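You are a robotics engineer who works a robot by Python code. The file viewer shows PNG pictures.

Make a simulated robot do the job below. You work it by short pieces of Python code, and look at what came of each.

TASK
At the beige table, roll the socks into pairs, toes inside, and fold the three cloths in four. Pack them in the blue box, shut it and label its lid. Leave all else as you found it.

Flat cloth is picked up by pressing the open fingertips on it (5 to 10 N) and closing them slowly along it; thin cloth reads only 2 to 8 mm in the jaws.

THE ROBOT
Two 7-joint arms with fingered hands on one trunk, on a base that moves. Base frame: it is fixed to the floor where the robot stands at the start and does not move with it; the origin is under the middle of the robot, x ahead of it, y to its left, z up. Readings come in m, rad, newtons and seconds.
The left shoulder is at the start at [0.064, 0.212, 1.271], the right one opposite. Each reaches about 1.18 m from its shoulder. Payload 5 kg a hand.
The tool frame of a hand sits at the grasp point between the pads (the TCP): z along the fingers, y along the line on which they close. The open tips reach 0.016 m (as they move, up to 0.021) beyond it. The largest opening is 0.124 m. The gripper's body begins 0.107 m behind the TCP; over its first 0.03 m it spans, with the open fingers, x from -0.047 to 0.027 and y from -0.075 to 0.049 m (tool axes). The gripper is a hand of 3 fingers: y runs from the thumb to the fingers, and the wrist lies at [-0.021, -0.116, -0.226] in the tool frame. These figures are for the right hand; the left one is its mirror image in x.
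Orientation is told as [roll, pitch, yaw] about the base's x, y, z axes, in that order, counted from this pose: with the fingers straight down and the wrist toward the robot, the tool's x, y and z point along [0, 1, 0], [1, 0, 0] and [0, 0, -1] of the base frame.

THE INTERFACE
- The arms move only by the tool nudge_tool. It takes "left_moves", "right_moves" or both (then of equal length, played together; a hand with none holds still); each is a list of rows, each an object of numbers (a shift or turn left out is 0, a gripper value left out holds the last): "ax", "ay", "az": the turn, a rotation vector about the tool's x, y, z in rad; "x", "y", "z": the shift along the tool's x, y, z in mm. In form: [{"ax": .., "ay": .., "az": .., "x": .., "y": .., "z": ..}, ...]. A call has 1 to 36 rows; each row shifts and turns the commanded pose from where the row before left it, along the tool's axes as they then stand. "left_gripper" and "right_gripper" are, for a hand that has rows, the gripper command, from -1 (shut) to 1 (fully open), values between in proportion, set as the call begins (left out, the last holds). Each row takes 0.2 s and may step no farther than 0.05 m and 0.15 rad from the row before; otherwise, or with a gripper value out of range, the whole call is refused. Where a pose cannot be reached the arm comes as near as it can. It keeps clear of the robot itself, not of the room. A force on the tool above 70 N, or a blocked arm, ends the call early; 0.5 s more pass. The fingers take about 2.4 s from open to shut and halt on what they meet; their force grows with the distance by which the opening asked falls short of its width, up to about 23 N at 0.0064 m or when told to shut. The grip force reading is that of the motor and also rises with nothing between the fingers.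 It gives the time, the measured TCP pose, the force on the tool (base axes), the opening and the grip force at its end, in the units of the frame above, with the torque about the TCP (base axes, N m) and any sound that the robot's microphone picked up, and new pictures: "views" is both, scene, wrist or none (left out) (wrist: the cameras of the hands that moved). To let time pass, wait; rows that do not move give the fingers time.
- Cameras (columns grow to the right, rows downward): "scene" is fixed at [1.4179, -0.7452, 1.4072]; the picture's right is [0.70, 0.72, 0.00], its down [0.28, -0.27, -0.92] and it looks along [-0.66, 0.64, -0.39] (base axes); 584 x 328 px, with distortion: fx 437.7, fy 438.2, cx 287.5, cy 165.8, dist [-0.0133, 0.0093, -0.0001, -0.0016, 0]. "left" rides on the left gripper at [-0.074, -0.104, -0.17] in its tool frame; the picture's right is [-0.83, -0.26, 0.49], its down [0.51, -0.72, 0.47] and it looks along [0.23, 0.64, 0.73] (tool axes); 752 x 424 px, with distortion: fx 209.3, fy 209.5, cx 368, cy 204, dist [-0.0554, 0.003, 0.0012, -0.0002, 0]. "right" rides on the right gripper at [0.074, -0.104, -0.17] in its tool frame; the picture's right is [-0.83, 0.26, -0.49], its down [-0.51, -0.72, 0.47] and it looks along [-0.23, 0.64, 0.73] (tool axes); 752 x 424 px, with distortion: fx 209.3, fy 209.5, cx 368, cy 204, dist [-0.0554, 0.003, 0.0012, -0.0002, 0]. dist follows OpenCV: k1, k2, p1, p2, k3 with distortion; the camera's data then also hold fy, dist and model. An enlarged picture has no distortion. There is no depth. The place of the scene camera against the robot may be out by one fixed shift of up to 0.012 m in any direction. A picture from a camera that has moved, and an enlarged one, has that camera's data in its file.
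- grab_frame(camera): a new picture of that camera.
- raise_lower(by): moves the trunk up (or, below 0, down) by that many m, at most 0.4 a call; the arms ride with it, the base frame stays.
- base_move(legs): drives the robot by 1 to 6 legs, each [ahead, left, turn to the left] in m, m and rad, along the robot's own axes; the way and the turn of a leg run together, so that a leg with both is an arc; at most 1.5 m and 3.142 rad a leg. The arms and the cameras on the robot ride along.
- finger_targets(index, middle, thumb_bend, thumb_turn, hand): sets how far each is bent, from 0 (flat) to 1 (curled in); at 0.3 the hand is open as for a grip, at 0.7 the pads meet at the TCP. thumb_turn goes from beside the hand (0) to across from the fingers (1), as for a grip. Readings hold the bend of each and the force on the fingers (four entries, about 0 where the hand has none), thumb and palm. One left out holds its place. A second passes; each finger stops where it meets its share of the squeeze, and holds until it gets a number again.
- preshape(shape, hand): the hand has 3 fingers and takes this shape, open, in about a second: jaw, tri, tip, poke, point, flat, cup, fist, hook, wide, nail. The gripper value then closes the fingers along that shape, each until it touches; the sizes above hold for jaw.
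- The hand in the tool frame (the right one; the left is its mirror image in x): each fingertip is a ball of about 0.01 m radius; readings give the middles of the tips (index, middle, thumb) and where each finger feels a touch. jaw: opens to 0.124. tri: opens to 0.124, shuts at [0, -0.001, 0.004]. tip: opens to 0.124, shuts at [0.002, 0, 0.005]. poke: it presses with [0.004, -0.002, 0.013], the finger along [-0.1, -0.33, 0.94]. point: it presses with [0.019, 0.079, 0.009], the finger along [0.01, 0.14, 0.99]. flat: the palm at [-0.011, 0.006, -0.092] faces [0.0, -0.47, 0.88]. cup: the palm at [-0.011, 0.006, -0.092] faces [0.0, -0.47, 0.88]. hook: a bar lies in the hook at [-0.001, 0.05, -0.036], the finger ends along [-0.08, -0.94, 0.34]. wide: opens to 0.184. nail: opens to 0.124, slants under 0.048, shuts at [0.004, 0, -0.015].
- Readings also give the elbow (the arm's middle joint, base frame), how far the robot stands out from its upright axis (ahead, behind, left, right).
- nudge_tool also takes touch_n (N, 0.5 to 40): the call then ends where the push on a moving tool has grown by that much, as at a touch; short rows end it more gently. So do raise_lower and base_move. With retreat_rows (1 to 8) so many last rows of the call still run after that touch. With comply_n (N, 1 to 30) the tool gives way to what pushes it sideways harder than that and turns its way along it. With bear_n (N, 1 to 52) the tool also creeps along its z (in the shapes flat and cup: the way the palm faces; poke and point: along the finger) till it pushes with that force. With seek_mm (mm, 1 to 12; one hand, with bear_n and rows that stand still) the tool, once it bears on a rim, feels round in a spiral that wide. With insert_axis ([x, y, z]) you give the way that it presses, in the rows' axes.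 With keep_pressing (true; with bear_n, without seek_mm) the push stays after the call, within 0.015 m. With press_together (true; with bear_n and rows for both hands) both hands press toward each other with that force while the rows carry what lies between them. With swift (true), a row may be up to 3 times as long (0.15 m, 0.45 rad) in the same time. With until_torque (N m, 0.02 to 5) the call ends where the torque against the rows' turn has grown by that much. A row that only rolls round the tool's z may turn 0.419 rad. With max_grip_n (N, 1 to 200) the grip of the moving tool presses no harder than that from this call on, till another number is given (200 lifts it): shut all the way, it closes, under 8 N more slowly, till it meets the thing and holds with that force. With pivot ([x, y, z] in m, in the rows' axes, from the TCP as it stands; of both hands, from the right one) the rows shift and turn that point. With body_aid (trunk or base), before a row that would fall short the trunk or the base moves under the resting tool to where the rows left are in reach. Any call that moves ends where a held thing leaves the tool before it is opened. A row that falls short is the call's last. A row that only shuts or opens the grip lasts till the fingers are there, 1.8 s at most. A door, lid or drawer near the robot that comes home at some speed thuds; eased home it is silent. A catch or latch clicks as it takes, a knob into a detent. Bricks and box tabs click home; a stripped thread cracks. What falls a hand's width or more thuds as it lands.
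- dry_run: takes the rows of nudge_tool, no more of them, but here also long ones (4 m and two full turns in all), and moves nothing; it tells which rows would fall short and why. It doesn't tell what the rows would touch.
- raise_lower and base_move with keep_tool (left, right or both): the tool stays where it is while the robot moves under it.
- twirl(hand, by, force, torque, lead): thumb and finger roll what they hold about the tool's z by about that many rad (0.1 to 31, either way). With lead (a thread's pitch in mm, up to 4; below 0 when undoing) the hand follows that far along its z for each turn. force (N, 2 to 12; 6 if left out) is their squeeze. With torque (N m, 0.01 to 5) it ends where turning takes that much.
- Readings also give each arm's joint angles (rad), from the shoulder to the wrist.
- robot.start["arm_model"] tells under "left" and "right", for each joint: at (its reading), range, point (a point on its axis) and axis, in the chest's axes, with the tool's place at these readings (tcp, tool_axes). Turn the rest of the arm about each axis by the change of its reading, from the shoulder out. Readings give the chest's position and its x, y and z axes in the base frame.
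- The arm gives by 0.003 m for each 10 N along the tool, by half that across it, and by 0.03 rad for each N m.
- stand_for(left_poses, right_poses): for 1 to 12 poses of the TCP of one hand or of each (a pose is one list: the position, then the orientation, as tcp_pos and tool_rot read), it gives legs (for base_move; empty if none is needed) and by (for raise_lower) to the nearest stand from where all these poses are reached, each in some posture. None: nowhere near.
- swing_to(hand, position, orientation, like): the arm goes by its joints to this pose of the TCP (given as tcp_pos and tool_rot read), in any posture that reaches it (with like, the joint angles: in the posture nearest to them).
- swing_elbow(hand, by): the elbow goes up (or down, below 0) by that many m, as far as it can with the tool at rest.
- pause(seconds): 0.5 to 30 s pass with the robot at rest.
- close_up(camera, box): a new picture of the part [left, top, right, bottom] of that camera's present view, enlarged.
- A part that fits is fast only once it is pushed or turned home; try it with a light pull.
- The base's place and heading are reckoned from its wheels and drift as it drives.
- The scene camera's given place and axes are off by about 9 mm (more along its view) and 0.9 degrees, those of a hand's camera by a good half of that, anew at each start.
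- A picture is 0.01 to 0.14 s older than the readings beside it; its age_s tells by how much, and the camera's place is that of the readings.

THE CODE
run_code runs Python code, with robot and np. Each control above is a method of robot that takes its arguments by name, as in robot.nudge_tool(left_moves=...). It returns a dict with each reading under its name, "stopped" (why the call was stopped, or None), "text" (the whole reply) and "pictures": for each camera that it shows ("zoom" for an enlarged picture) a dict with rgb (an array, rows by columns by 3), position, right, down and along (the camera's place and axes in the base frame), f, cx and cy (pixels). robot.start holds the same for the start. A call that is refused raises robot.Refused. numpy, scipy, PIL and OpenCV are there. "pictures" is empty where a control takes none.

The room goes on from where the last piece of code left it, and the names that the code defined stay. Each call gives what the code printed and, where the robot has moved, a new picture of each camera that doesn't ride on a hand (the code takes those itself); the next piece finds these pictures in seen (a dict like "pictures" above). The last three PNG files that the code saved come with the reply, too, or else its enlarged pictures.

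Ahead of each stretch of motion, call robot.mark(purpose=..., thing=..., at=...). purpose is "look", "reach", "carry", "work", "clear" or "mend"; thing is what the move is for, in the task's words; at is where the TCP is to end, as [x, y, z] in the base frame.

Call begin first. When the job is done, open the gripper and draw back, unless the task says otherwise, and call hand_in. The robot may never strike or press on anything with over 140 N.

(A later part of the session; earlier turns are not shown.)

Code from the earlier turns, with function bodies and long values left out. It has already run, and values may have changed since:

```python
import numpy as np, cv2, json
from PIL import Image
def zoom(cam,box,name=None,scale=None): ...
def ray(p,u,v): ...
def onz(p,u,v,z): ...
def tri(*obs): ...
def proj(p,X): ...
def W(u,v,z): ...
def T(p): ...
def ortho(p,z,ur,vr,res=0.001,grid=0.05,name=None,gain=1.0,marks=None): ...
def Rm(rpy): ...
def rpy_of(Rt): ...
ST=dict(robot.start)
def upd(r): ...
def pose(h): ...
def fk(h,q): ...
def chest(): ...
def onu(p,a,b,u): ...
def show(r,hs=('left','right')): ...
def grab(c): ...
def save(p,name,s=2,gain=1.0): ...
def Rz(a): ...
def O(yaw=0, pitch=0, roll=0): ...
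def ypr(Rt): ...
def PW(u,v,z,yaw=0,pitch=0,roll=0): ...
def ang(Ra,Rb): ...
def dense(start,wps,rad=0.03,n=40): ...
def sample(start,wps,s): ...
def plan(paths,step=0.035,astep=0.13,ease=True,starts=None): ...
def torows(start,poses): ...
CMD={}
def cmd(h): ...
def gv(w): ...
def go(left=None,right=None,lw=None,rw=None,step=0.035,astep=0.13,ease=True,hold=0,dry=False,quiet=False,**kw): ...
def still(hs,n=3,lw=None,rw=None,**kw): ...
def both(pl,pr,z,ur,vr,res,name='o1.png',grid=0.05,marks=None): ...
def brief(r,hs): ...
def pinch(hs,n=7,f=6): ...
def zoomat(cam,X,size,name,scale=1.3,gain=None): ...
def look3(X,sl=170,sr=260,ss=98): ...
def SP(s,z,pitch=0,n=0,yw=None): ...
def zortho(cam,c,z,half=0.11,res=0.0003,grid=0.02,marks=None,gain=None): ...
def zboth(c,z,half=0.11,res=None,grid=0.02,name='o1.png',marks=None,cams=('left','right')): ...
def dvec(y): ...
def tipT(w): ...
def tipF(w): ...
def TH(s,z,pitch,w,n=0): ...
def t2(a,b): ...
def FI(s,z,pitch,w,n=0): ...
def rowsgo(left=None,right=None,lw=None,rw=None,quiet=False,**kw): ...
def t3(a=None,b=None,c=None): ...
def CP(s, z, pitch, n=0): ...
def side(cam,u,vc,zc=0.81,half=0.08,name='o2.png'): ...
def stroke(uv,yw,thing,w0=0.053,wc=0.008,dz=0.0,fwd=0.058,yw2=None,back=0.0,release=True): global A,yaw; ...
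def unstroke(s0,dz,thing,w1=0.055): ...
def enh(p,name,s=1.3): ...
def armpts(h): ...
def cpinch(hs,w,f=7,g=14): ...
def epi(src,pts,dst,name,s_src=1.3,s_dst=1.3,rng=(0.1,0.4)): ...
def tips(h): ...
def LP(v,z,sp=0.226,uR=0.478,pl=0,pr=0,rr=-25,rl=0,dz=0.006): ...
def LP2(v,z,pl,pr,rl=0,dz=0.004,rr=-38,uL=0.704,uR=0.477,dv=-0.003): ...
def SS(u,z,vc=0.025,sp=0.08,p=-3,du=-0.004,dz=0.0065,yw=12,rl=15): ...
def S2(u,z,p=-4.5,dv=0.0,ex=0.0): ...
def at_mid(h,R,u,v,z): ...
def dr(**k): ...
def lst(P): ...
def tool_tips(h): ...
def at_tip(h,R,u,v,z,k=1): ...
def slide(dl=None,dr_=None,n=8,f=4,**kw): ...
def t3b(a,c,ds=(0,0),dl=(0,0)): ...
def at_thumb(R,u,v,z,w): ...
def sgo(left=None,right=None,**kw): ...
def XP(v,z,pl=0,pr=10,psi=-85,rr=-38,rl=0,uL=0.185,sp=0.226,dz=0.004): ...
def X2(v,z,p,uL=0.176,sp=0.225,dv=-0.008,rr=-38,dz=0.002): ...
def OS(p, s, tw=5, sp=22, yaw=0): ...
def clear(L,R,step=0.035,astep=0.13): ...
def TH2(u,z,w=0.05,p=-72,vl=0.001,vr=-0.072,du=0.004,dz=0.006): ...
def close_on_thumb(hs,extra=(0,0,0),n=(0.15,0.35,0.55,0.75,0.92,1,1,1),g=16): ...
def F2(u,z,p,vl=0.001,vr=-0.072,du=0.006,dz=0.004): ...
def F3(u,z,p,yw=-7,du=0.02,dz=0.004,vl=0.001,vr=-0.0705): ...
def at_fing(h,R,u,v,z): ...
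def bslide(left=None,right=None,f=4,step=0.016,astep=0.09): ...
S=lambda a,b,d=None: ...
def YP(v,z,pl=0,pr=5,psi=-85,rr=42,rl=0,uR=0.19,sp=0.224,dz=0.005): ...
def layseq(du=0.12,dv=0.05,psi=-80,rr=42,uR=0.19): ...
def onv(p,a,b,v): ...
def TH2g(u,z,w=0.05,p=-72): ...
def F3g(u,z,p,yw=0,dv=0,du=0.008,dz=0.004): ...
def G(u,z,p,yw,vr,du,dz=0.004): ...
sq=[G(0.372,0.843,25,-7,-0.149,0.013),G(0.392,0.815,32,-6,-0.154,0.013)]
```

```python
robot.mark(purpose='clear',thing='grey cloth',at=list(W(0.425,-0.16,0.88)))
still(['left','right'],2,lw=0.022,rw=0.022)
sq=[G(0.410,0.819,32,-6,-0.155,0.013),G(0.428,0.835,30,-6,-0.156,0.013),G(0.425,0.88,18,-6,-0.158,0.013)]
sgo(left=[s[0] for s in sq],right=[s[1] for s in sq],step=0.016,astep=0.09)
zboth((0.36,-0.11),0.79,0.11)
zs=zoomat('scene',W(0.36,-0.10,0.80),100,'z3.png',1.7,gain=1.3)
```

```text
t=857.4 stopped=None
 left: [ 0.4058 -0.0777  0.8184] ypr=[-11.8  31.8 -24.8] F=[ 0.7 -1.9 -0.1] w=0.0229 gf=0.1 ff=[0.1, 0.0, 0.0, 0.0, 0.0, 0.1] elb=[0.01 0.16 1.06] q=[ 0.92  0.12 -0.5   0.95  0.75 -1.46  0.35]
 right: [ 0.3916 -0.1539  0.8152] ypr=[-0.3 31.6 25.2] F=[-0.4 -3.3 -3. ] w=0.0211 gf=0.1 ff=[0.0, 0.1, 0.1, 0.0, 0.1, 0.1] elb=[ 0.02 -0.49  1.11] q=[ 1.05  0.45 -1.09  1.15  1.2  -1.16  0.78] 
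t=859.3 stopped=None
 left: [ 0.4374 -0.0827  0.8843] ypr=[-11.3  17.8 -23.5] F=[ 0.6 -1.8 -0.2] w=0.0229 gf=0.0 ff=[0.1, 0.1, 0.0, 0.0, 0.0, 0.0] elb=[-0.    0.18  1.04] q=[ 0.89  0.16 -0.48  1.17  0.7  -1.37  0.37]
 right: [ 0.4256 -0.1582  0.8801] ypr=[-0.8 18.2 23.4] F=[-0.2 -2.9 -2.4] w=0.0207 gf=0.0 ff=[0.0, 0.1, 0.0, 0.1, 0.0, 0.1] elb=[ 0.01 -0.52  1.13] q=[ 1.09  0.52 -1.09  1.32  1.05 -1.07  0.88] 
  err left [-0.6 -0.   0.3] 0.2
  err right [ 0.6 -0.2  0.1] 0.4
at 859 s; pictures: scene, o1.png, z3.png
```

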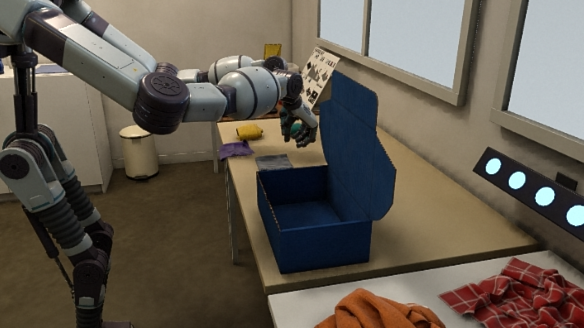

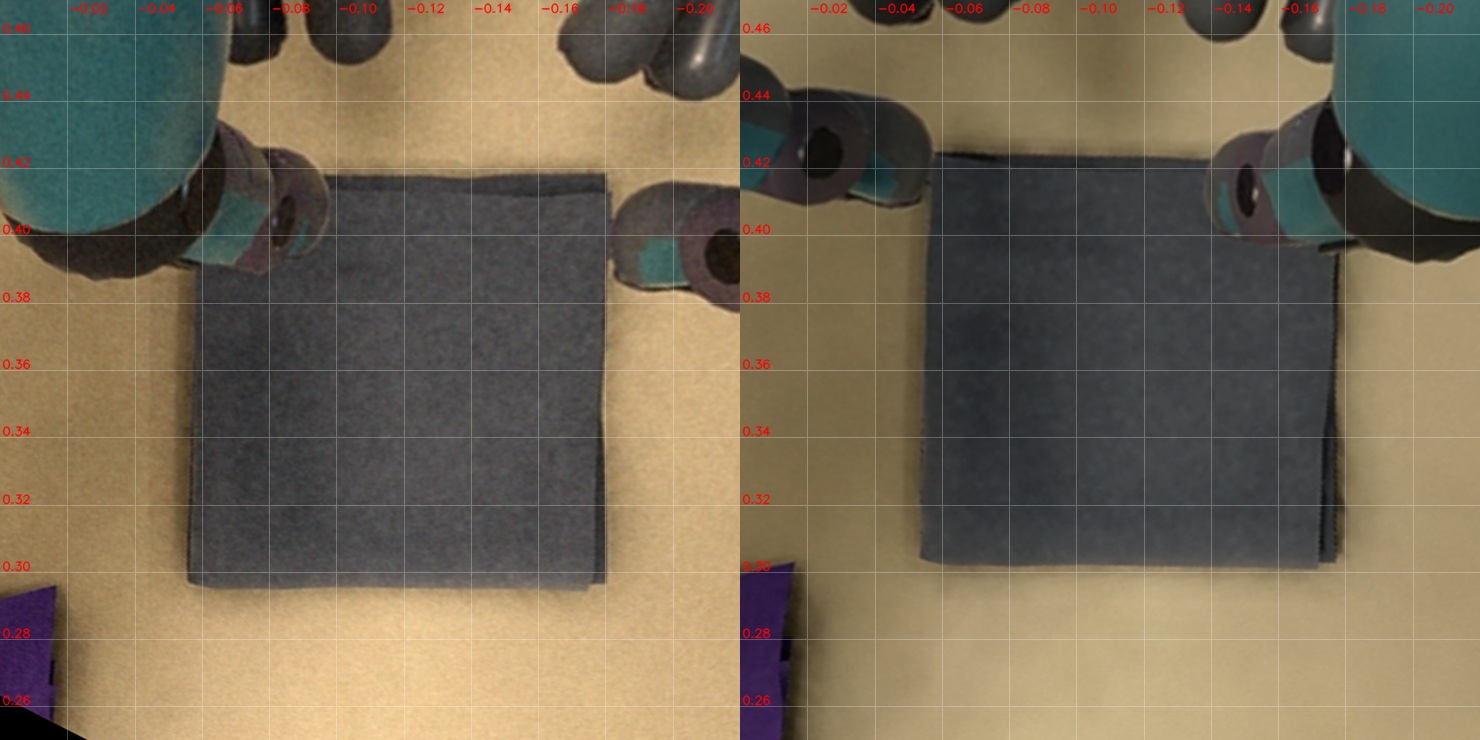

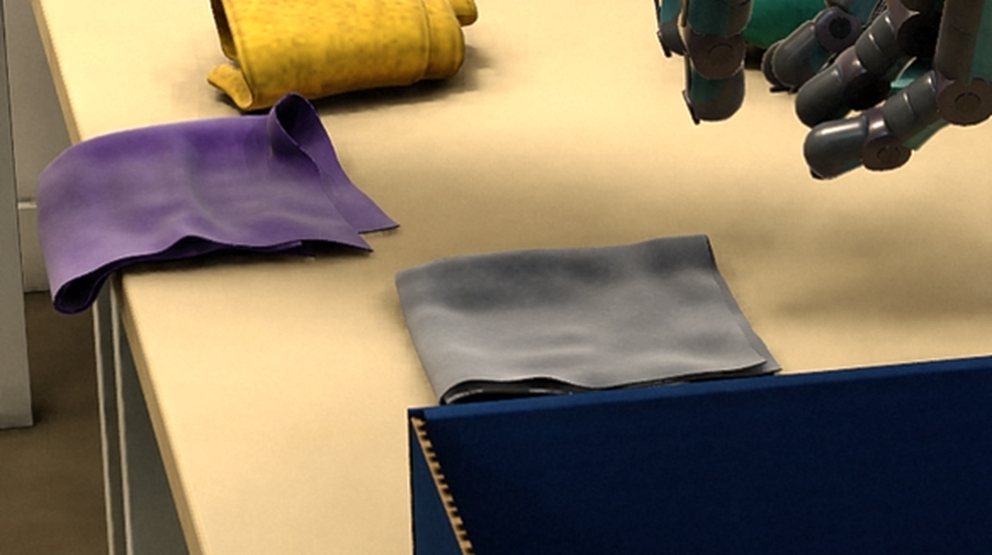

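```python
Lp=[PW(0.455,-0.02,0.92,-10,5,-15),PW(0.48,0.03,0.93,-8,-8,-5),PW(0.49,0.04,0.93,-8,-12,0)]
Rp=[PW(0.405,-0.15,0.875,15,12,16),PW(0.372,-0.13,0.845,45,3,4),PW(0.364,-0.124,0.812,57,-1.4,0)]
print(clear(Lp,Rp))
print(dr(left=Lp+[Lp[-1]]*2,right=Rp+[PW(0.364,-0.124,0.797,57,-1.4,0),PW(0.237,-0.322,0.797,57,-1.4,0)]))
robot.mark(purpose='reach',thing='grey cloth',at=list(W(0.364,-0.124,0.797)))
r=sgo(left=Lp,right=Rp,lw=0.06,rw=0.06)
if r: 
    r=go(right=[PW(0.364,-0.124,0.792,57,-1.4,0)],step=0.004,touch_n=2.0,ease=False)
    print(tips('right'))
    Image.fromarray(np.hstack([zortho('right',(0.36,-0.12),0.785,0.11,0.0003),zortho('left',(0.68,0.01),0.79,0.11,0.0003)])).save('o1.png')
```

```text
[np.float64(0.087), np.float64(0.1), np.float64(0.113), np.float64(0.124), np.float64(0.134), np.float64(0.144), np.float64(0.151), np.float64(0.16), np.float64(0.171), np.float64(0.183), np.float64(0.19)]
18 rows: every row is in reach
t=861.9 stopped=None
 left: [0.4901 0.0403 0.9294] ypr=[ -7.8 -11.6  -0.2] F=[ 0.7 -0.3 -0.2] w=0.0581 gf=0.0 ff=[0.1, 0.1, 0.0, 0.0, 0.0, 0.1] elb=[-0.06  0.26  1.02] q=[ 0.77  0.34 -0.52  1.48  0.31 -1.08  0.36]
 right: [ 0.3645 -0.1237  0.8118] ypr=[57.4 -1.5 -0.2] F=[ 0.5  0.2 -0.3] w=0.0559 gf=0.0 ff=[0.0, 0.0, 0.0, 0.0, 0.0, 0.0] elb=[-0.   -0.53  1.12] q=[ 1.06  0.56 -1.28  1.41  1.2  -0.75 -0.26] 
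  err left [ 0.1  0.3 -0.6] 0.5
  err right [ 0.5  0.3 -0.2] 0.5
t=863.5 stopped=stopped in row 5 (right hand): the force on the tool changed by as much as was asked; the commanded pose now lies on the row's line, as far along as the tool got
 right: [ 0.364  -0.1239  0.7967] ypr=[56.7 -1.4 -0.1] F=[-0.1 -0.3  1.2] w=0.0588 gf=0.1 ff=[0.0, 0.0, 0.1, 0.0, 0.0, 0.1] elb=[-0.   -0.53  1.12] q=[ 1.04  0.55 -1.27  1.39  1.19 -0.74 -0.27] 
  err right [0.  0.1 4.7] 0.3
[[ 0.3788 -0.0877  0.7919]
 [ 0.4004 -0.0981  0.7923]
 [ 0.3415 -0.1581  0.7914]]
at 864 s; pictures: scene, o1.png
```

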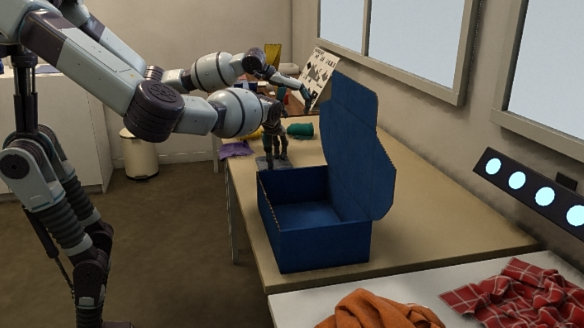

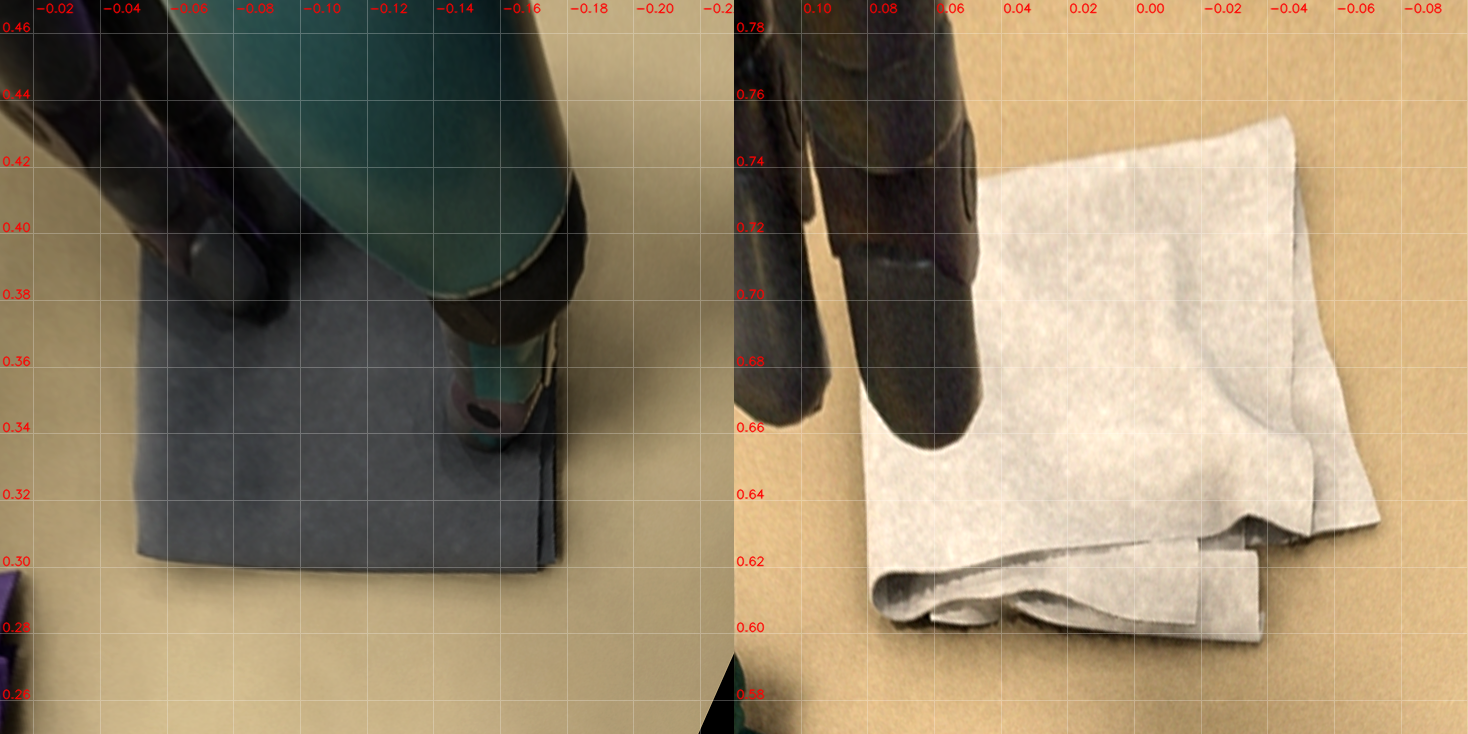

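```python
robot.mark(purpose='carry',thing='grey cloth',at=list(W(0.238,-0.322,0.795)))
go(right=[(pose('right')[0]+np.array([0,0,-0.001]),O(57,-1.0,0))],hold=1,bear_n=4,quiet=True)
bslide(right=[PW(0.30,-0.235,0.797,57,-1.0,0),PW(0.238,-0.322,0.797,57,-1.0,0)],step=0.016)
Image.fromarray(zortho('right',(0.24,-0.315),0.785,0.11,0.0003)).save('o1.png')
zs=zoomat('scene',W(0.25,-0.25,0.80),130,'z3.png',1.7,gain=1.3)
```

```text
t=868.1 stopped=None
 right: [ 0.2392 -0.3214  0.7955] ypr=[57.  -0.9 -0. ] F=[0.7 1.  5.5] w=0.0596 gf=0.1 ff=[0.0, 0.0, 0.0, 0.0, 0.0, 0.0] elb=[-0.14 -0.69  1.16] q=[ 0.87  0.98 -1.21  1.72  1.34 -0.65 -0.43] 
  err right [1.2 0.6 0. ] 0.1
at 868 s; pictures: scene, o1.png, z3.png
```

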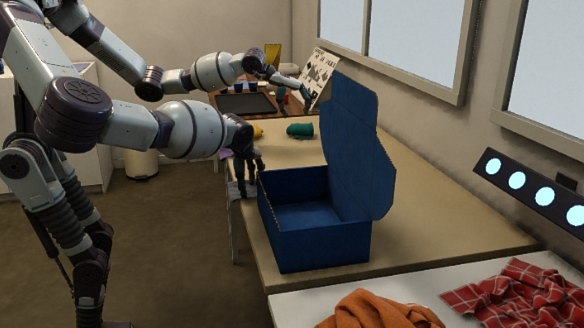

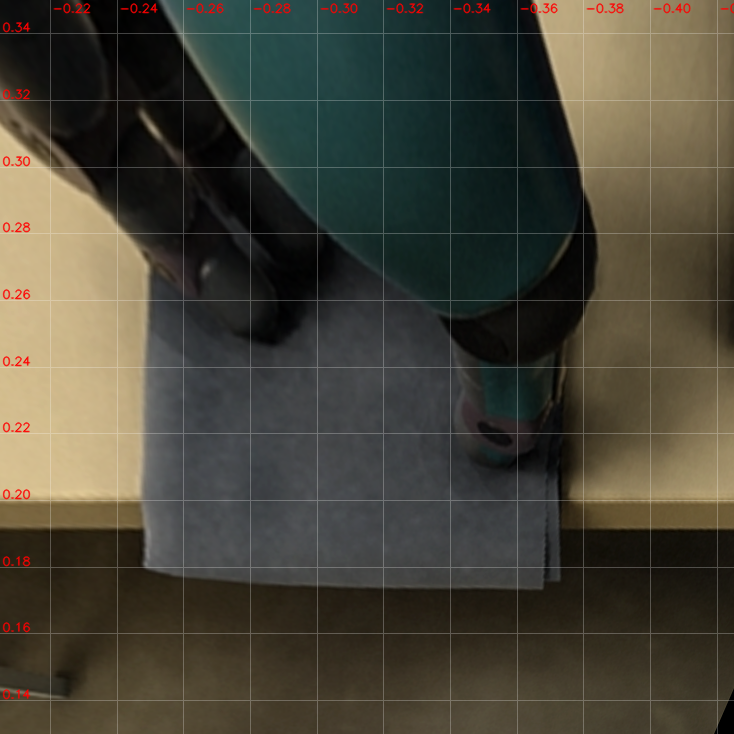

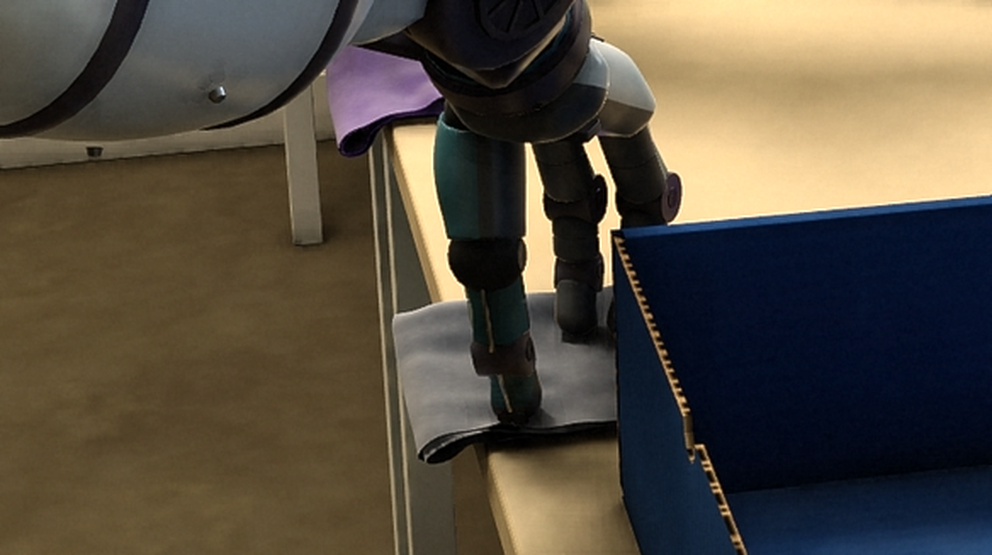

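```python
print(ST['robot x, y, heading'],T([ST['robot x, y, heading'][0],ST['robot x, y, heading'][1],0]), armpts('right')[:2], armpts('left')[:2])
for du,dv in [(0.19,0.0),(0.21,0.0),(0.23,0.0),(0.2,0.04)]:
    Rp=[PW(0.24,-0.31,0.84,55,0,0),PW(0.33,-0.15,0.88,48,-5,0),PW(0.68-du,0.022-dv,0.86,43,-1,0),PW(0.68-du,0.022-dv,0.797,43,-1,0),PW(0.47-du,-0.07-dv,0.797,15,-1,0),PW(0.268-du,-0.12-dv,0.797,2,-1,0)]
    print(du,dv,dr(right=Rp)[:220])
```

```text
[-0.103, -0.3585, 1.042] [-0.3612 -0.0932  0.    ] [[-0.3469 -0.2255  1.3733]
 [-0.3464 -0.3092  1.3733]] [[-0.3484  0.0304  1.3732]
 [-0.3488  0.1142  1.3732]]
0.19 0.0 29 rows: every row is in reach
0.21 0.0 29 rows: every row is in reach
0.23 0.0 28 rows: every row is in reach
0.2 0.04 28 rows: every row is in reach
at 868 s; pictures: scene
```

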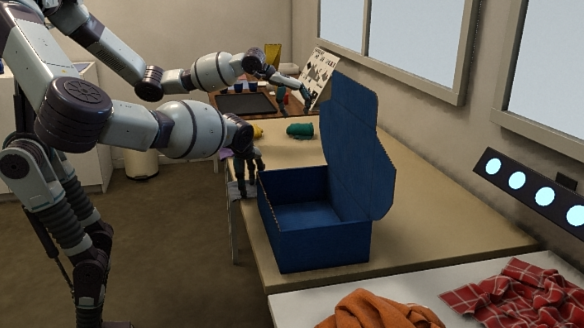

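```python
Rp=[PW(0.24,-0.318,0.83,56,-1,0),PW(0.31,-0.18,0.88,48,-3,0),PW(0.485,0.018,0.88,43,-1,0)]
Lp=[PW(0.46,0.07,0.94,-10,-12,0),PW(0.33,0.17,0.97,-25,-10,0),PW(0.26,0.21,0.97,-35,-10,0)]
print(min(clear(Lp,Rp)))
robot.mark(purpose='reach',thing='white cloth',at=list(W(0.68,0.022,0.80)))
r=sgo(left=Lp,right=Rp)
if r and not r['stopped']:
    r=upd(robot.base_move(legs=[[0.19,0,0]])); CMD.clear(); brief(r,['left','right'])
    print(armpts('right').round(3))
    zboth((0.68,0.01),0.787,0.11)
```

```text
0.215
t=871.6 stopped=None
 left: [0.2603 0.2095 0.9705] ypr=[-35.1 -10.    0.1] F=[ 0.6 -0.2  0. ] w=0.0581 gf=0.0 ff=[0.1, 0.0, 0.0, 0.0, 0.0, 0.0] elb=[-0.25  0.49  1.1 ] q=[ 0.38  0.94 -0.29  1.96  1.1  -0.97 -0.14]
 right: [0.4831 0.0179 0.8799] ypr=[43.2 -1.2  0. ] F=[-0.1 -0.5 -0.3] w=0.0599 gf=0.1 ff=[0.0, 0.1, 0.1, 0.1, 0.0, 0.0] elb=[ 0.07 -0.36  1.14] q=[ 1.18  0.18 -1.18  1.04  0.97 -0.86  0.01] 
  err left [ 0.3 -0.5  0.5] 0.1
  err right [-1.9 -0.1 -0.1] 0.3
t=873.9 stopped=None
 left: [0.4491 0.2073 0.9711] ypr=[-35.4 -10.    0.1] F=[ 0.4 -0.2 -0.3] w=0.0581 gf=0.0 ff=[0.0, 0.1, 0.0, 0.0, 0.0, 0.0] elb=[-0.06  0.49  1.1 ] q=[ 0.38  0.94 -0.29  1.96  1.1  -0.97 -0.14]
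 right: [0.6714 0.0144 0.8802] ypr=[42.9 -1.4 -0.1] F=[-0.1 -0.5  0. ] w=0.0599 gf=0.0 ff=[0.0, 0.1, 0.0, 0.0, 0.0, 0.1] elb=[ 0.26 -0.36  1.14] q=[ 1.18  0.19 -1.18  1.04  0.97 -0.86  0.01] 
[[-0.16  -0.225  1.373]
 [-0.16  -0.309  1.373]
 [-0.039 -0.336  1.301]
 [ 0.257 -0.365  1.142]
 [ 0.379 -0.291  1.116]
 [ 0.597 -0.084  1.103]
 [ 0.622 -0.061  1.06 ]]
at 874 s; pictures: scene, o1.png
```

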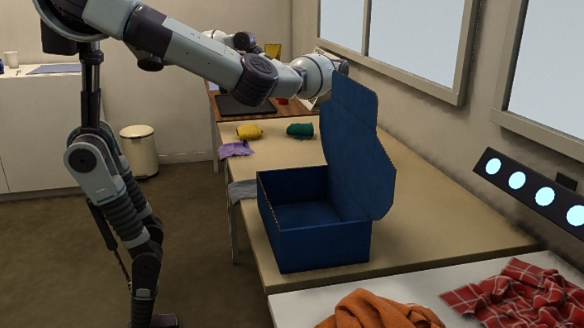

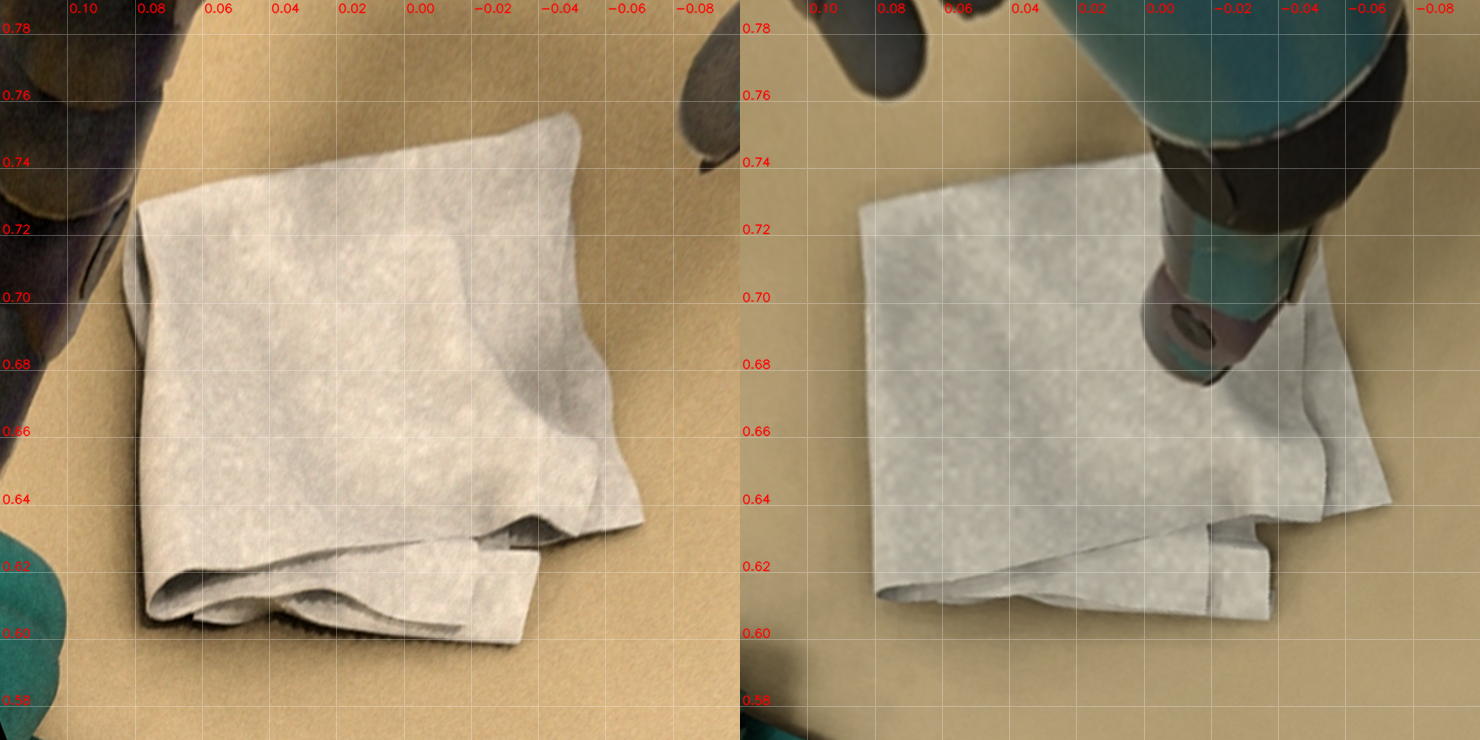

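```python
go(right=[PW(0.680,0.024,0.835,43,-1,0),PW(0.682,0.026,0.812,43,-1,0)],step=0.025,quiet=True)
r=go(right=[PW(0.682,0.026,0.790,43,-1,0)],step=0.004,touch_n=2.0,ease=False)
print(tips('right')); print(armpts('right').round(3))
```

```text
t=876.8 stopped=stopped in row 6 (right hand): the force on the tool changed by as much as was asked; the commanded pose now lies on the row's line, as far along as the tool got
 right: [0.6826 0.0267 0.7958] ypr=[43.  -1.1  0.1] F=[-0.4  0.1  1.4] w=0.0599 gf=0.1 ff=[0.0, 0.1, 0.0, 0.0, 0.0, 0.0] elb=[ 0.25 -0.31  1.12] q=[ 1.14  0.07 -1.16  0.78  1.01 -0.73 -0.15] 
  err right [0.6 0.7 5.8] 0.1
[[ 0.7055  0.0584  0.7908]
 [ 0.724   0.0432  0.7912]
 [ 0.653  -0.0007  0.7907]]
[[-0.159 -0.226  1.373]
 [-0.159 -0.309  1.373]
 [-0.039 -0.319  1.294]
 [ 0.249 -0.308  1.121]
 [ 0.374 -0.249  1.074]
 [ 0.609 -0.07   1.019]
 [ 0.634 -0.047  0.976]]
at 877 s; pictures: scene
```

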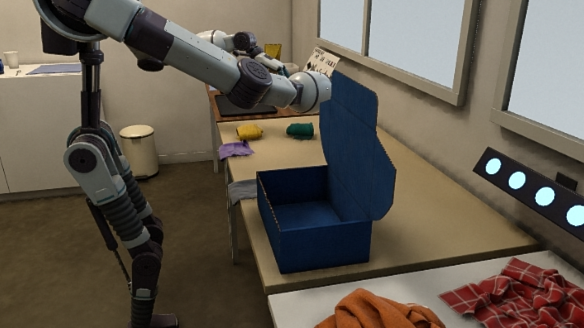

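```python
robot.mark(purpose='carry',thing='white cloth',at=list(W(0.271,-0.117,0.795)))
go(right=[(pose('right')[0]+np.array([0,0,-0.001]),O(43,-0.8,0))],hold=1,bear_n=4,quiet=True)
bslide(right=[PW(0.55,-0.015,0.797,22,-0.8,0),PW(0.42,-0.095,0.797,5,-0.8,0),PW(0.33,-0.117,0.797,2,-0.8,0)],step=0.018)
Image.fromarray(zortho('right',(0.31,-0.12),0.785,0.13,0.00035)).save('o1.png')
```

```text
t=882.6 stopped=None
 right: [ 0.3308 -0.117   0.7962] ypr=[ 2.1 -0.6  0.4] F=[ 0.6 -1.8  4.9] w=0.0599 gf=0.0 ff=[0.1, 0.0, 0.0, 0.0, 0.1, 0.0] elb=[ 0.01 -0.54  0.98] q=[ 0.51  0.56 -1.04  2.05  0.02 -1.4   1.1 ] 
  err right [ 0.8 -0.   1.2] 0.4
at 883 s; pictures: scene, o1.png
```

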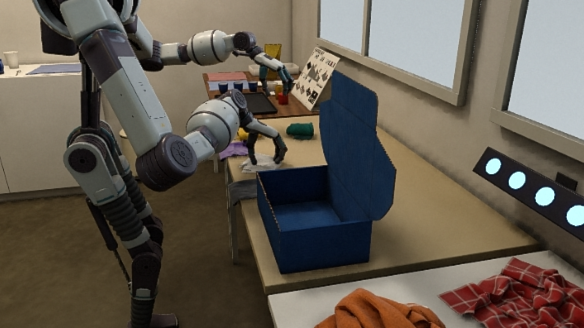

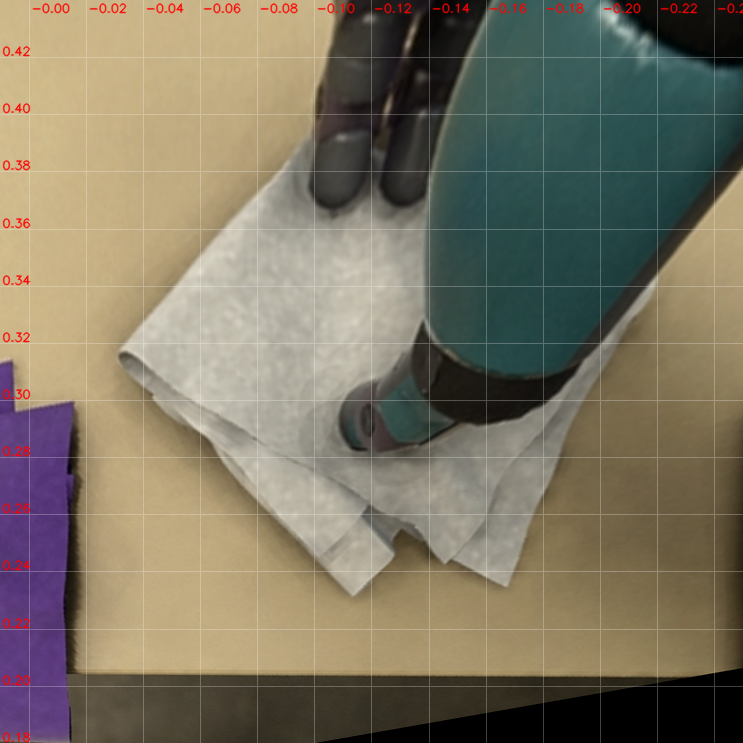

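```python
bslide(right=[PW(0.270,-0.117,0.797,2,-0.8,0)],step=0.015)
robot.mark(purpose='reach',thing='white cloth',at=list(W(0.15,-0.117,0.78)))
r=sgo(right=[PW(0.272,-0.117,0.825,2,-2,0),PW(0.295,-0.117,0.86,2,-20,0)])
Image.fromarray(zortho('right',(0.24,-0.12),0.783,0.11,0.0003)).save('o1.png')
```

```text
t=884.3 stopped=None
 right: [ 0.2705 -0.1174  0.7966] ypr=[ 2.  -0.8 -0.1] F=[ 0.9 -0.9  4.5] w=0.0596 gf=0.0 ff=[0.1, 0.0, 0.1, 0.1, 0.1, 0.1] elb=[-0.03 -0.54  0.98] q=[ 0.43  0.58 -1.07  2.16 -0.08 -1.46  1.14] 
  err right [ 0.5 -0.4  0.4] 0.1
t=885.8 stopped=None
 right: [ 0.2936 -0.1174  0.8596] ypr=[  2.  -20.2  -0.2] F=[ 0.2 -1.2  1.1] w=0.0599 gf=0.0 ff=[0.1, 0.0, 0.0, 0.0, 0.2, 0.1] elb=[-0.04 -0.56  0.98] q=[ 0.4   0.61 -1.12  2.25 -0.44 -1.39  1.22] 
  err right [-1.4 -0.4 -0.4] 0.3
at 886 s; pictures: scene, o1.png
```

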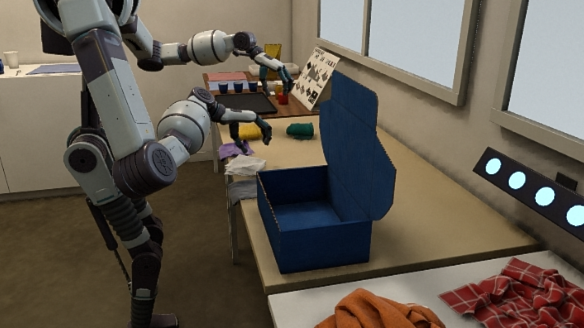

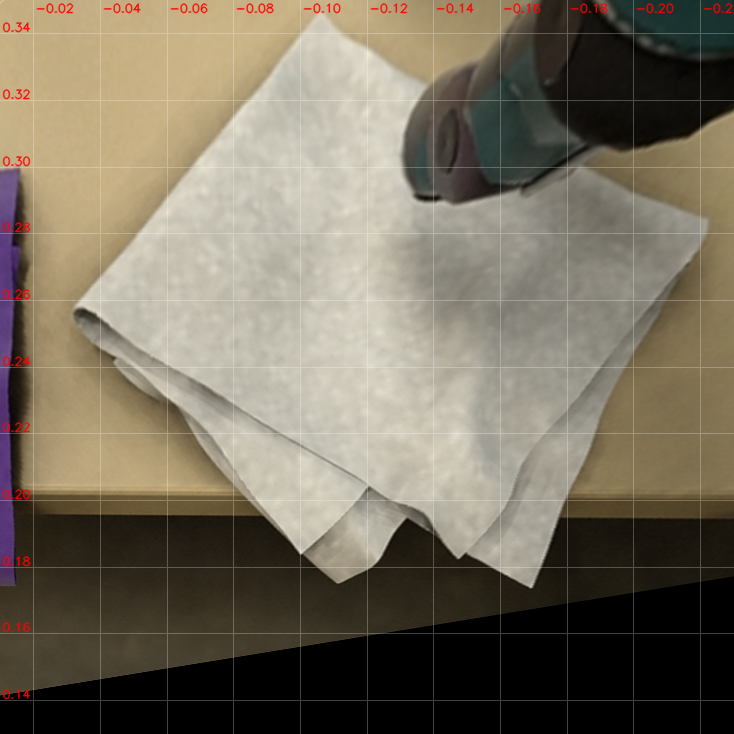

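```python
r=upd(robot.base_move(legs=[[-0.19,0,0]])); CMD.clear(); brief(r,['left','right'])
RC=O(20,-70,0)
Rp=[PW(0.12,-0.155,0.835,12,-48,0),at_thumb(RC,0.150,-0.179,0.750,0.045)]
Lp=[PW(0.26,0.10,0.95,-45,-15,-15),PW(0.255,-0.01,0.93,-50,-20,-30)]
print(clear(Lp,Rp))
r=sgo(left=Lp,right=Rp,lw=0.026,rw=0.045)
print(tips('right'))
zl,zr,zs=look3(W(0.18,-0.15,0.775),110,200,70)
```

```text
t=888.0 stopped=None
 left: [0.2634 0.2064 0.9704] ypr=[-35.5 -10.   -0. ] F=[ 0.6 -0.3 -0.2] w=0.0581 gf=0.0 ff=[0.0, 0.0, 0.0, 0.0, 0.0, 0.0] elb=[-0.25  0.49  1.1 ] q=[ 0.38  0.94 -0.29  1.96  1.1  -0.97 -0.14]
 right: [ 0.107  -0.1178  0.8589] ypr=[  1.9 -20.2  -0.1] F=[ 0.6 -1.   1.5] w=0.0599 gf=0.0 ff=[0.0, 0.0, 0.0, 0.1, 0.1, 0.0] elb=[-0.23 -0.56  0.98] q=[ 0.4   0.61 -1.12  2.24 -0.44 -1.39  1.22] 
[np.float64(0.353), np.float64(0.341), np.float64(0.329), np.float64(0.318), np.float64(0.307), np.float64(0.287), np.float64(0.269), np.float64(0.251), np.float64(0.242)]
t=890.2 stopped=None
 left: [ 0.2542 -0.0101  0.9306] ypr=[-50.1 -19.8 -29.8] F=[ 1.  -0.8 -0.7] w=0.0241 gf=0.1 ff=[0.0, 0.0, 0.0, 0.1, 0.0, 0.0] elb=[-0.16  0.37  1.01] q=[ 0.53  0.59 -0.45  1.66  1.61 -1.09 -0.5 ]
 right: [ 0.1588 -0.1762  0.783 ] ypr=[ 19.8 -70.1   0.3] F=[ 1.7 -0.1  3.5] w=0.0451 gf=0.2 ff=[0.0, 0.1, 0.0, 0.0, 0.0, 0.1] elb=[-0.26 -0.6   1.  ] q=[ 0.35  0.71 -1.26  1.64 -1.88 -1.08  2.44] 
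  err left [-0.8 -0.1  0.6] 0.3
  err right [ 0.6 -0.2  0.3] 0.1
[[ 0.1708 -0.1634  0.811 ]
 [ 0.1791 -0.1866  0.8111]
 [ 0.1525 -0.1782  0.7508]]
at 890 s; pictures: scene, z1.png, z2.png, z3.png
```

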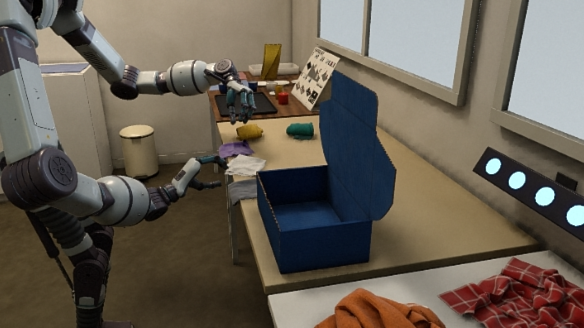

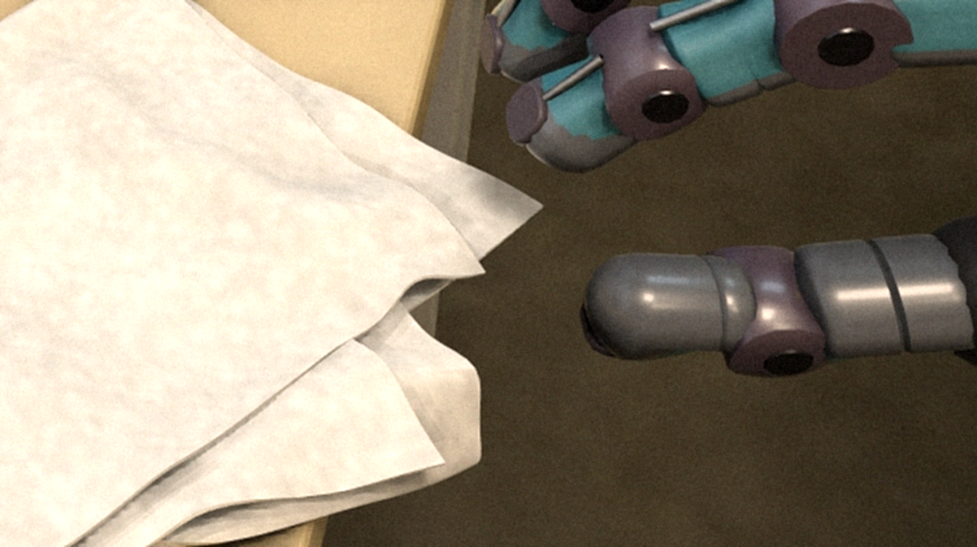

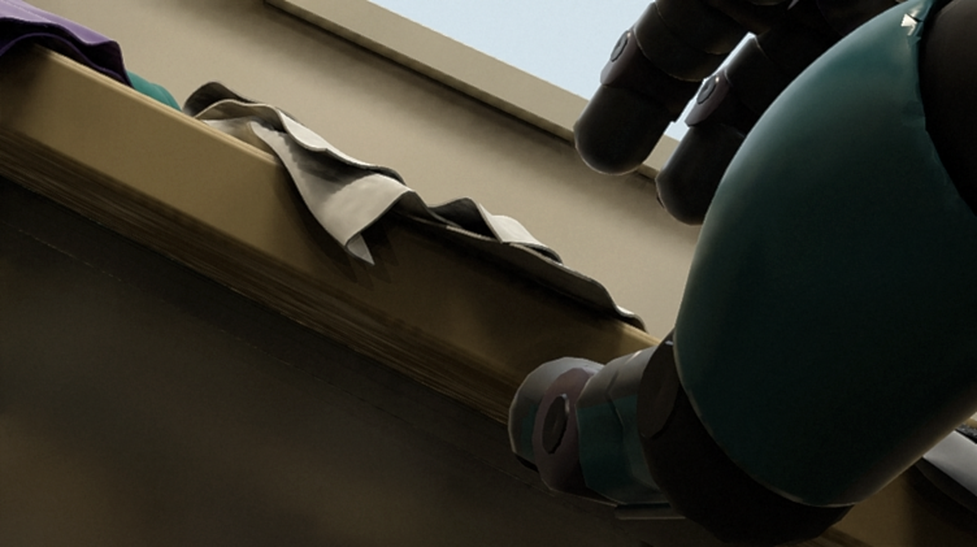

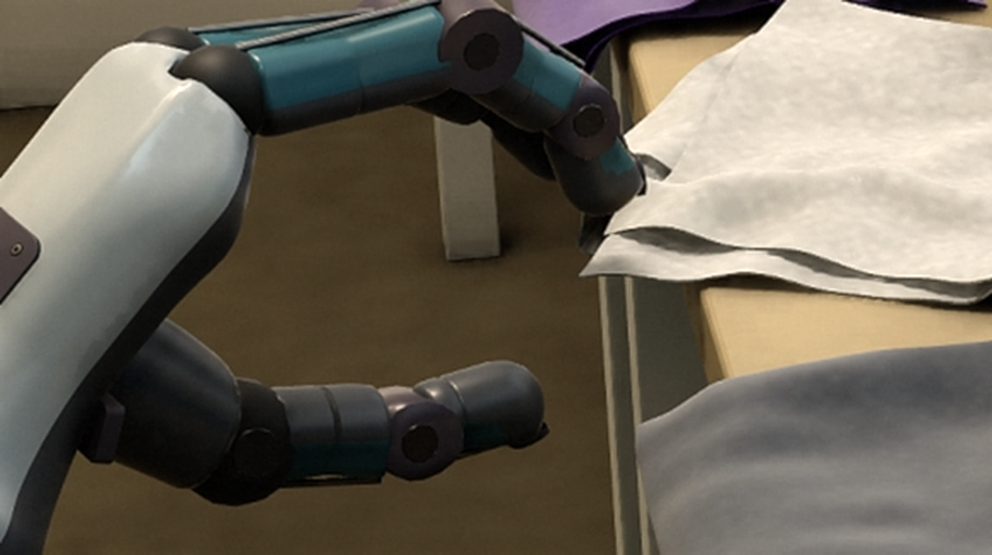

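```python
th_=W(*tips('right')[2])
dl=np.array([637,306])-proj(zl,[th_])[0]*1.3; dsr=np.array([503,403])-proj(zs,[th_])[0]*1.7; print(dl,dsr)
def tq(a,c): return t3((a[0]-dl[0],a[1]-dl[1]),None,(c[0]-dsr[0],c[1]-dsr[1]))
c2=tq((543,206),(580,275)); c1=tq((485,272),(607,233)); print(c2,c1)
for px in [(470,163),(440,208),(400,178),(495,250)]: print(px,T(onz(zl,(px[0]-dl[0])/1.3,(px[1]-dl[1])/1.3,c2[0][2]+0.002)))
print(proj(zr,[W(*c2[0]),W(*c1[0])])*1.3)
```

```text
[17.2352 19.5334] [ 95.1501 -22.9437]
(array([ 0.1738, -0.1711,  0.7802]), [0.0002, 0.0002]) (array([ 0.1825, -0.1481,  0.7809]), [0.0004, 0.0004])
(470, 163) [ 0.1893 -0.1767  0.7822]
(440, 208) [ 0.1931 -0.1613  0.7822]
(400, 178) [ 0.2023 -0.1672  0.7822]
(495, 250) [ 0.181  -0.1534  0.7822]
[[589.9557 286.5806]
 [498.8747 247.3238]]
at 890 s; pictures: none, as the robot has not moved
```

```python
robot.mark(purpose='reach',thing='white cloth',at=list(W(0.185,-0.168,0.784)))
sgo(right=[at_thumb(RC,0.178,-0.170,0.755,0.045),at_thumb(RC,0.1815,-0.1685,0.768,0.045)],step=0.012)
print(tips('right'))
close_on_thumb(['right'],extra=(0.0,0,0.005))
print(tips('right'))
zl,zr,zs=look3(W(0.185,-0.16,0.785),100,170,60)
```

```text
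t=891.5 stopped=None
 right: [ 0.1887 -0.1654  0.8007] ypr=[ 19.6 -69.9   0.4] F=[ 1.4 -0.1  3.2] w=0.0451 gf=0.1 ff=[0.0, 0.1, 0.0, 0.0, 0.1, 0.1] elb=[-0.25 -0.59  1.  ] q=[ 0.38  0.7  -1.23  1.65 -1.84 -1.02  2.41] 
  err right [-1.   0.1  0. ] 0.2
[[ 0.2008 -0.1527  0.8287]
 [ 0.2091 -0.1759  0.8287]
 [ 0.1823 -0.1675  0.7685]]
t=893.5 stopped=None
 right: [ 0.1819 -0.1678  0.7847] ypr=[ 19.7 -69.9   0.4] F=[ 1.7 -0.2  3.5] w=0.0 gf=0.1 ff=[0.0, 0.0, 0.1, 0.1, 0.0, 0.1] elb=[-0.25 -0.59  1.  ] q=[ 0.37  0.69 -1.25  1.61 -1.87 -1.04  2.44] 
[[ 0.1861 -0.1578  0.7914]
 [ 0.1939 -0.1807  0.7878]
 [ 0.183  -0.1679  0.7738]]
at 894 s; pictures: scene, z1.png, z2.png, z3.png
```

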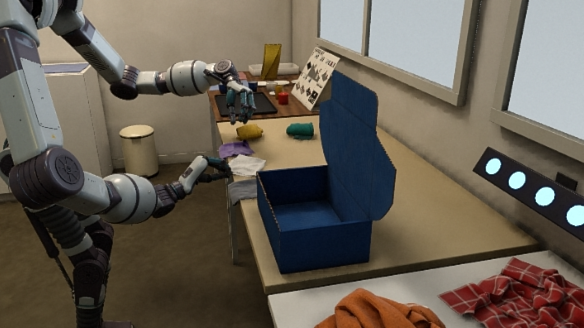

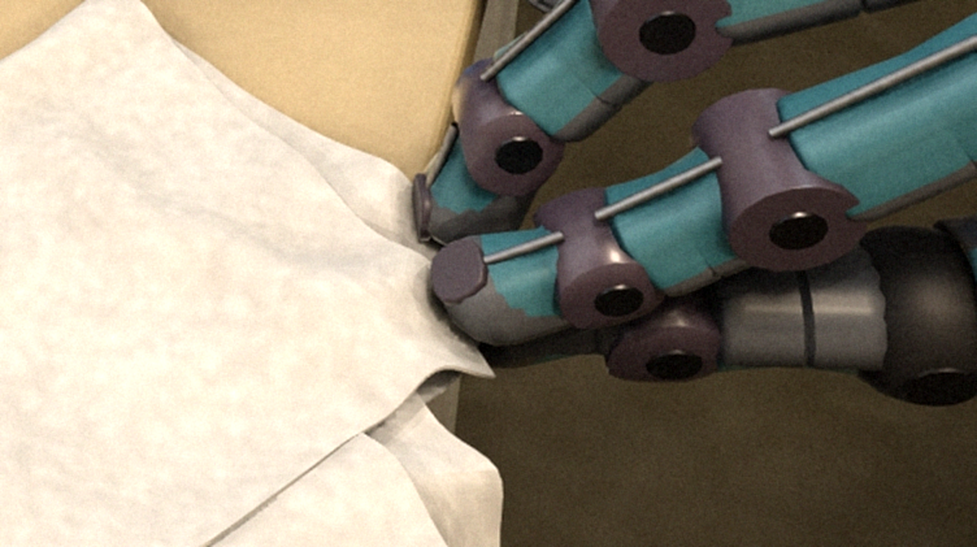

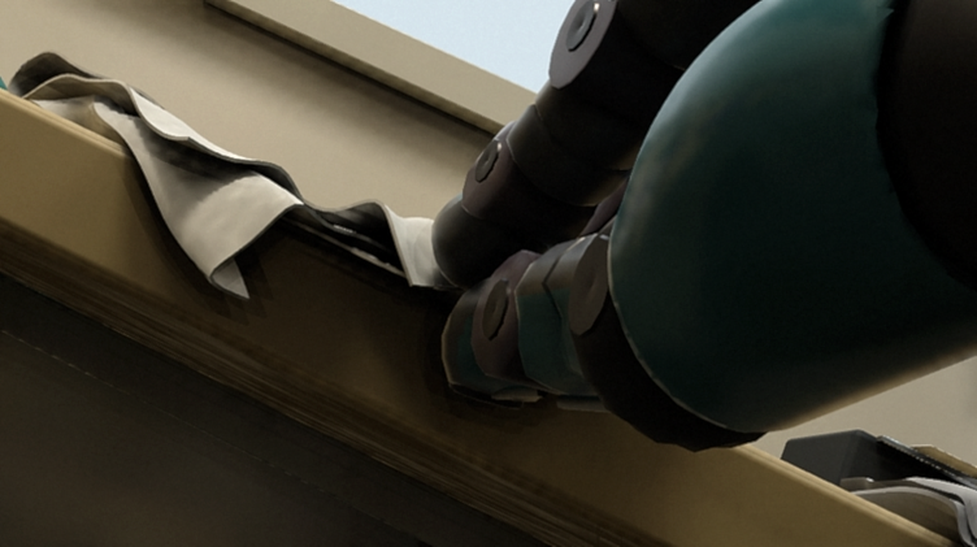

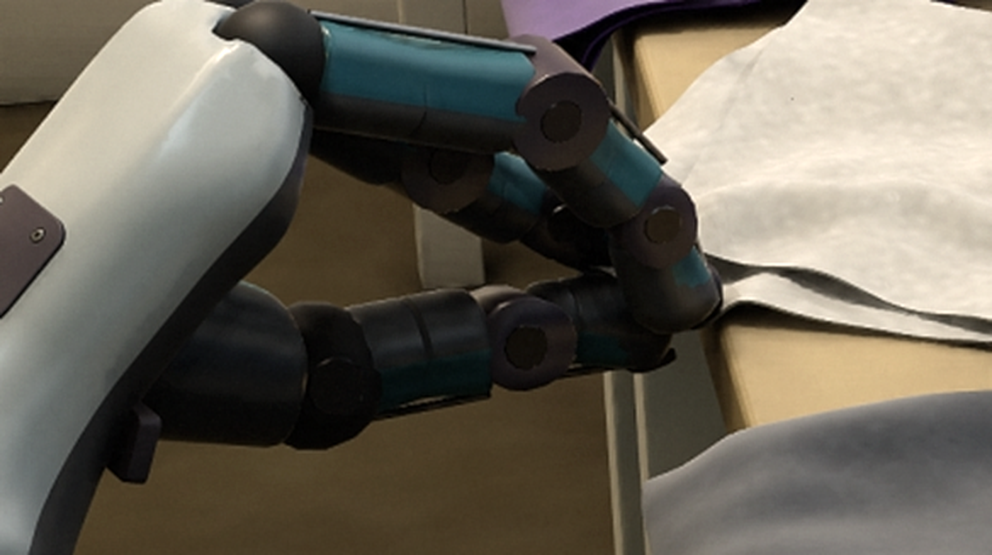

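```python
Rp=[PW(0.192,-0.166,0.815,18,-66,0),PW(0.245,-0.14,0.90,10,-45,0),PW(0.285,-0.13,1.0,4,-22,0),PW(0.285,-0.15,1.164,0,0,0)]
Lp=[PW(0.254,0.0,0.93,-50,-20,-30),PW(0.255,0.04,0.935,-45,-23,-40),PW(0.26,0.05,0.94,-38,-27,-52),PW(0.265,0.03,0.94,-30,-32,-66)]
print(min(clear(Lp,Rp)))
robot.mark(purpose='work',thing='white cloth',at=list(Rp[-1][0]))
sgo(left=Lp,right=Rp,step=0.028)
zl,zr,zs=look3(W(0.285,-0.15,0.99),400,380,260)
```

```text
0.18
t=898.1 stopped=None
 left: [0.2655 0.0298 0.9406] ypr=[-30.2 -32.3 -66.1] F=[ 1.4 -1.5 -0.8] w=0.0241 gf=0.1 ff=[0.0, 0.1, 0.0, 0.0, 0.0, 0.1] elb=[-0.19  0.31  0.97] q=[ 0.44  0.44 -0.22  1.36  2.1  -1.24 -0.69]
 right: [ 0.2832 -0.1493  1.1646] ypr=[-0.  -0.3 -0.3] F=[-0.3 -1.5  0.1] w=0.0 gf=16.2 ff=[0.0, 0.1, 0.0, 0.0, 0.1, 0.0] elb=[ 0.02 -0.51  1.15] q=[ 1.11  0.49 -0.8   2.07  0.59 -1.89  0.96] 
  err left [ 0.5 -0.2  0.6] 0.4
  err right [-1.8  0.7  0.6] 0.4
at 901 s; pictures: scene, z1.png, z2.png, z3.png
```

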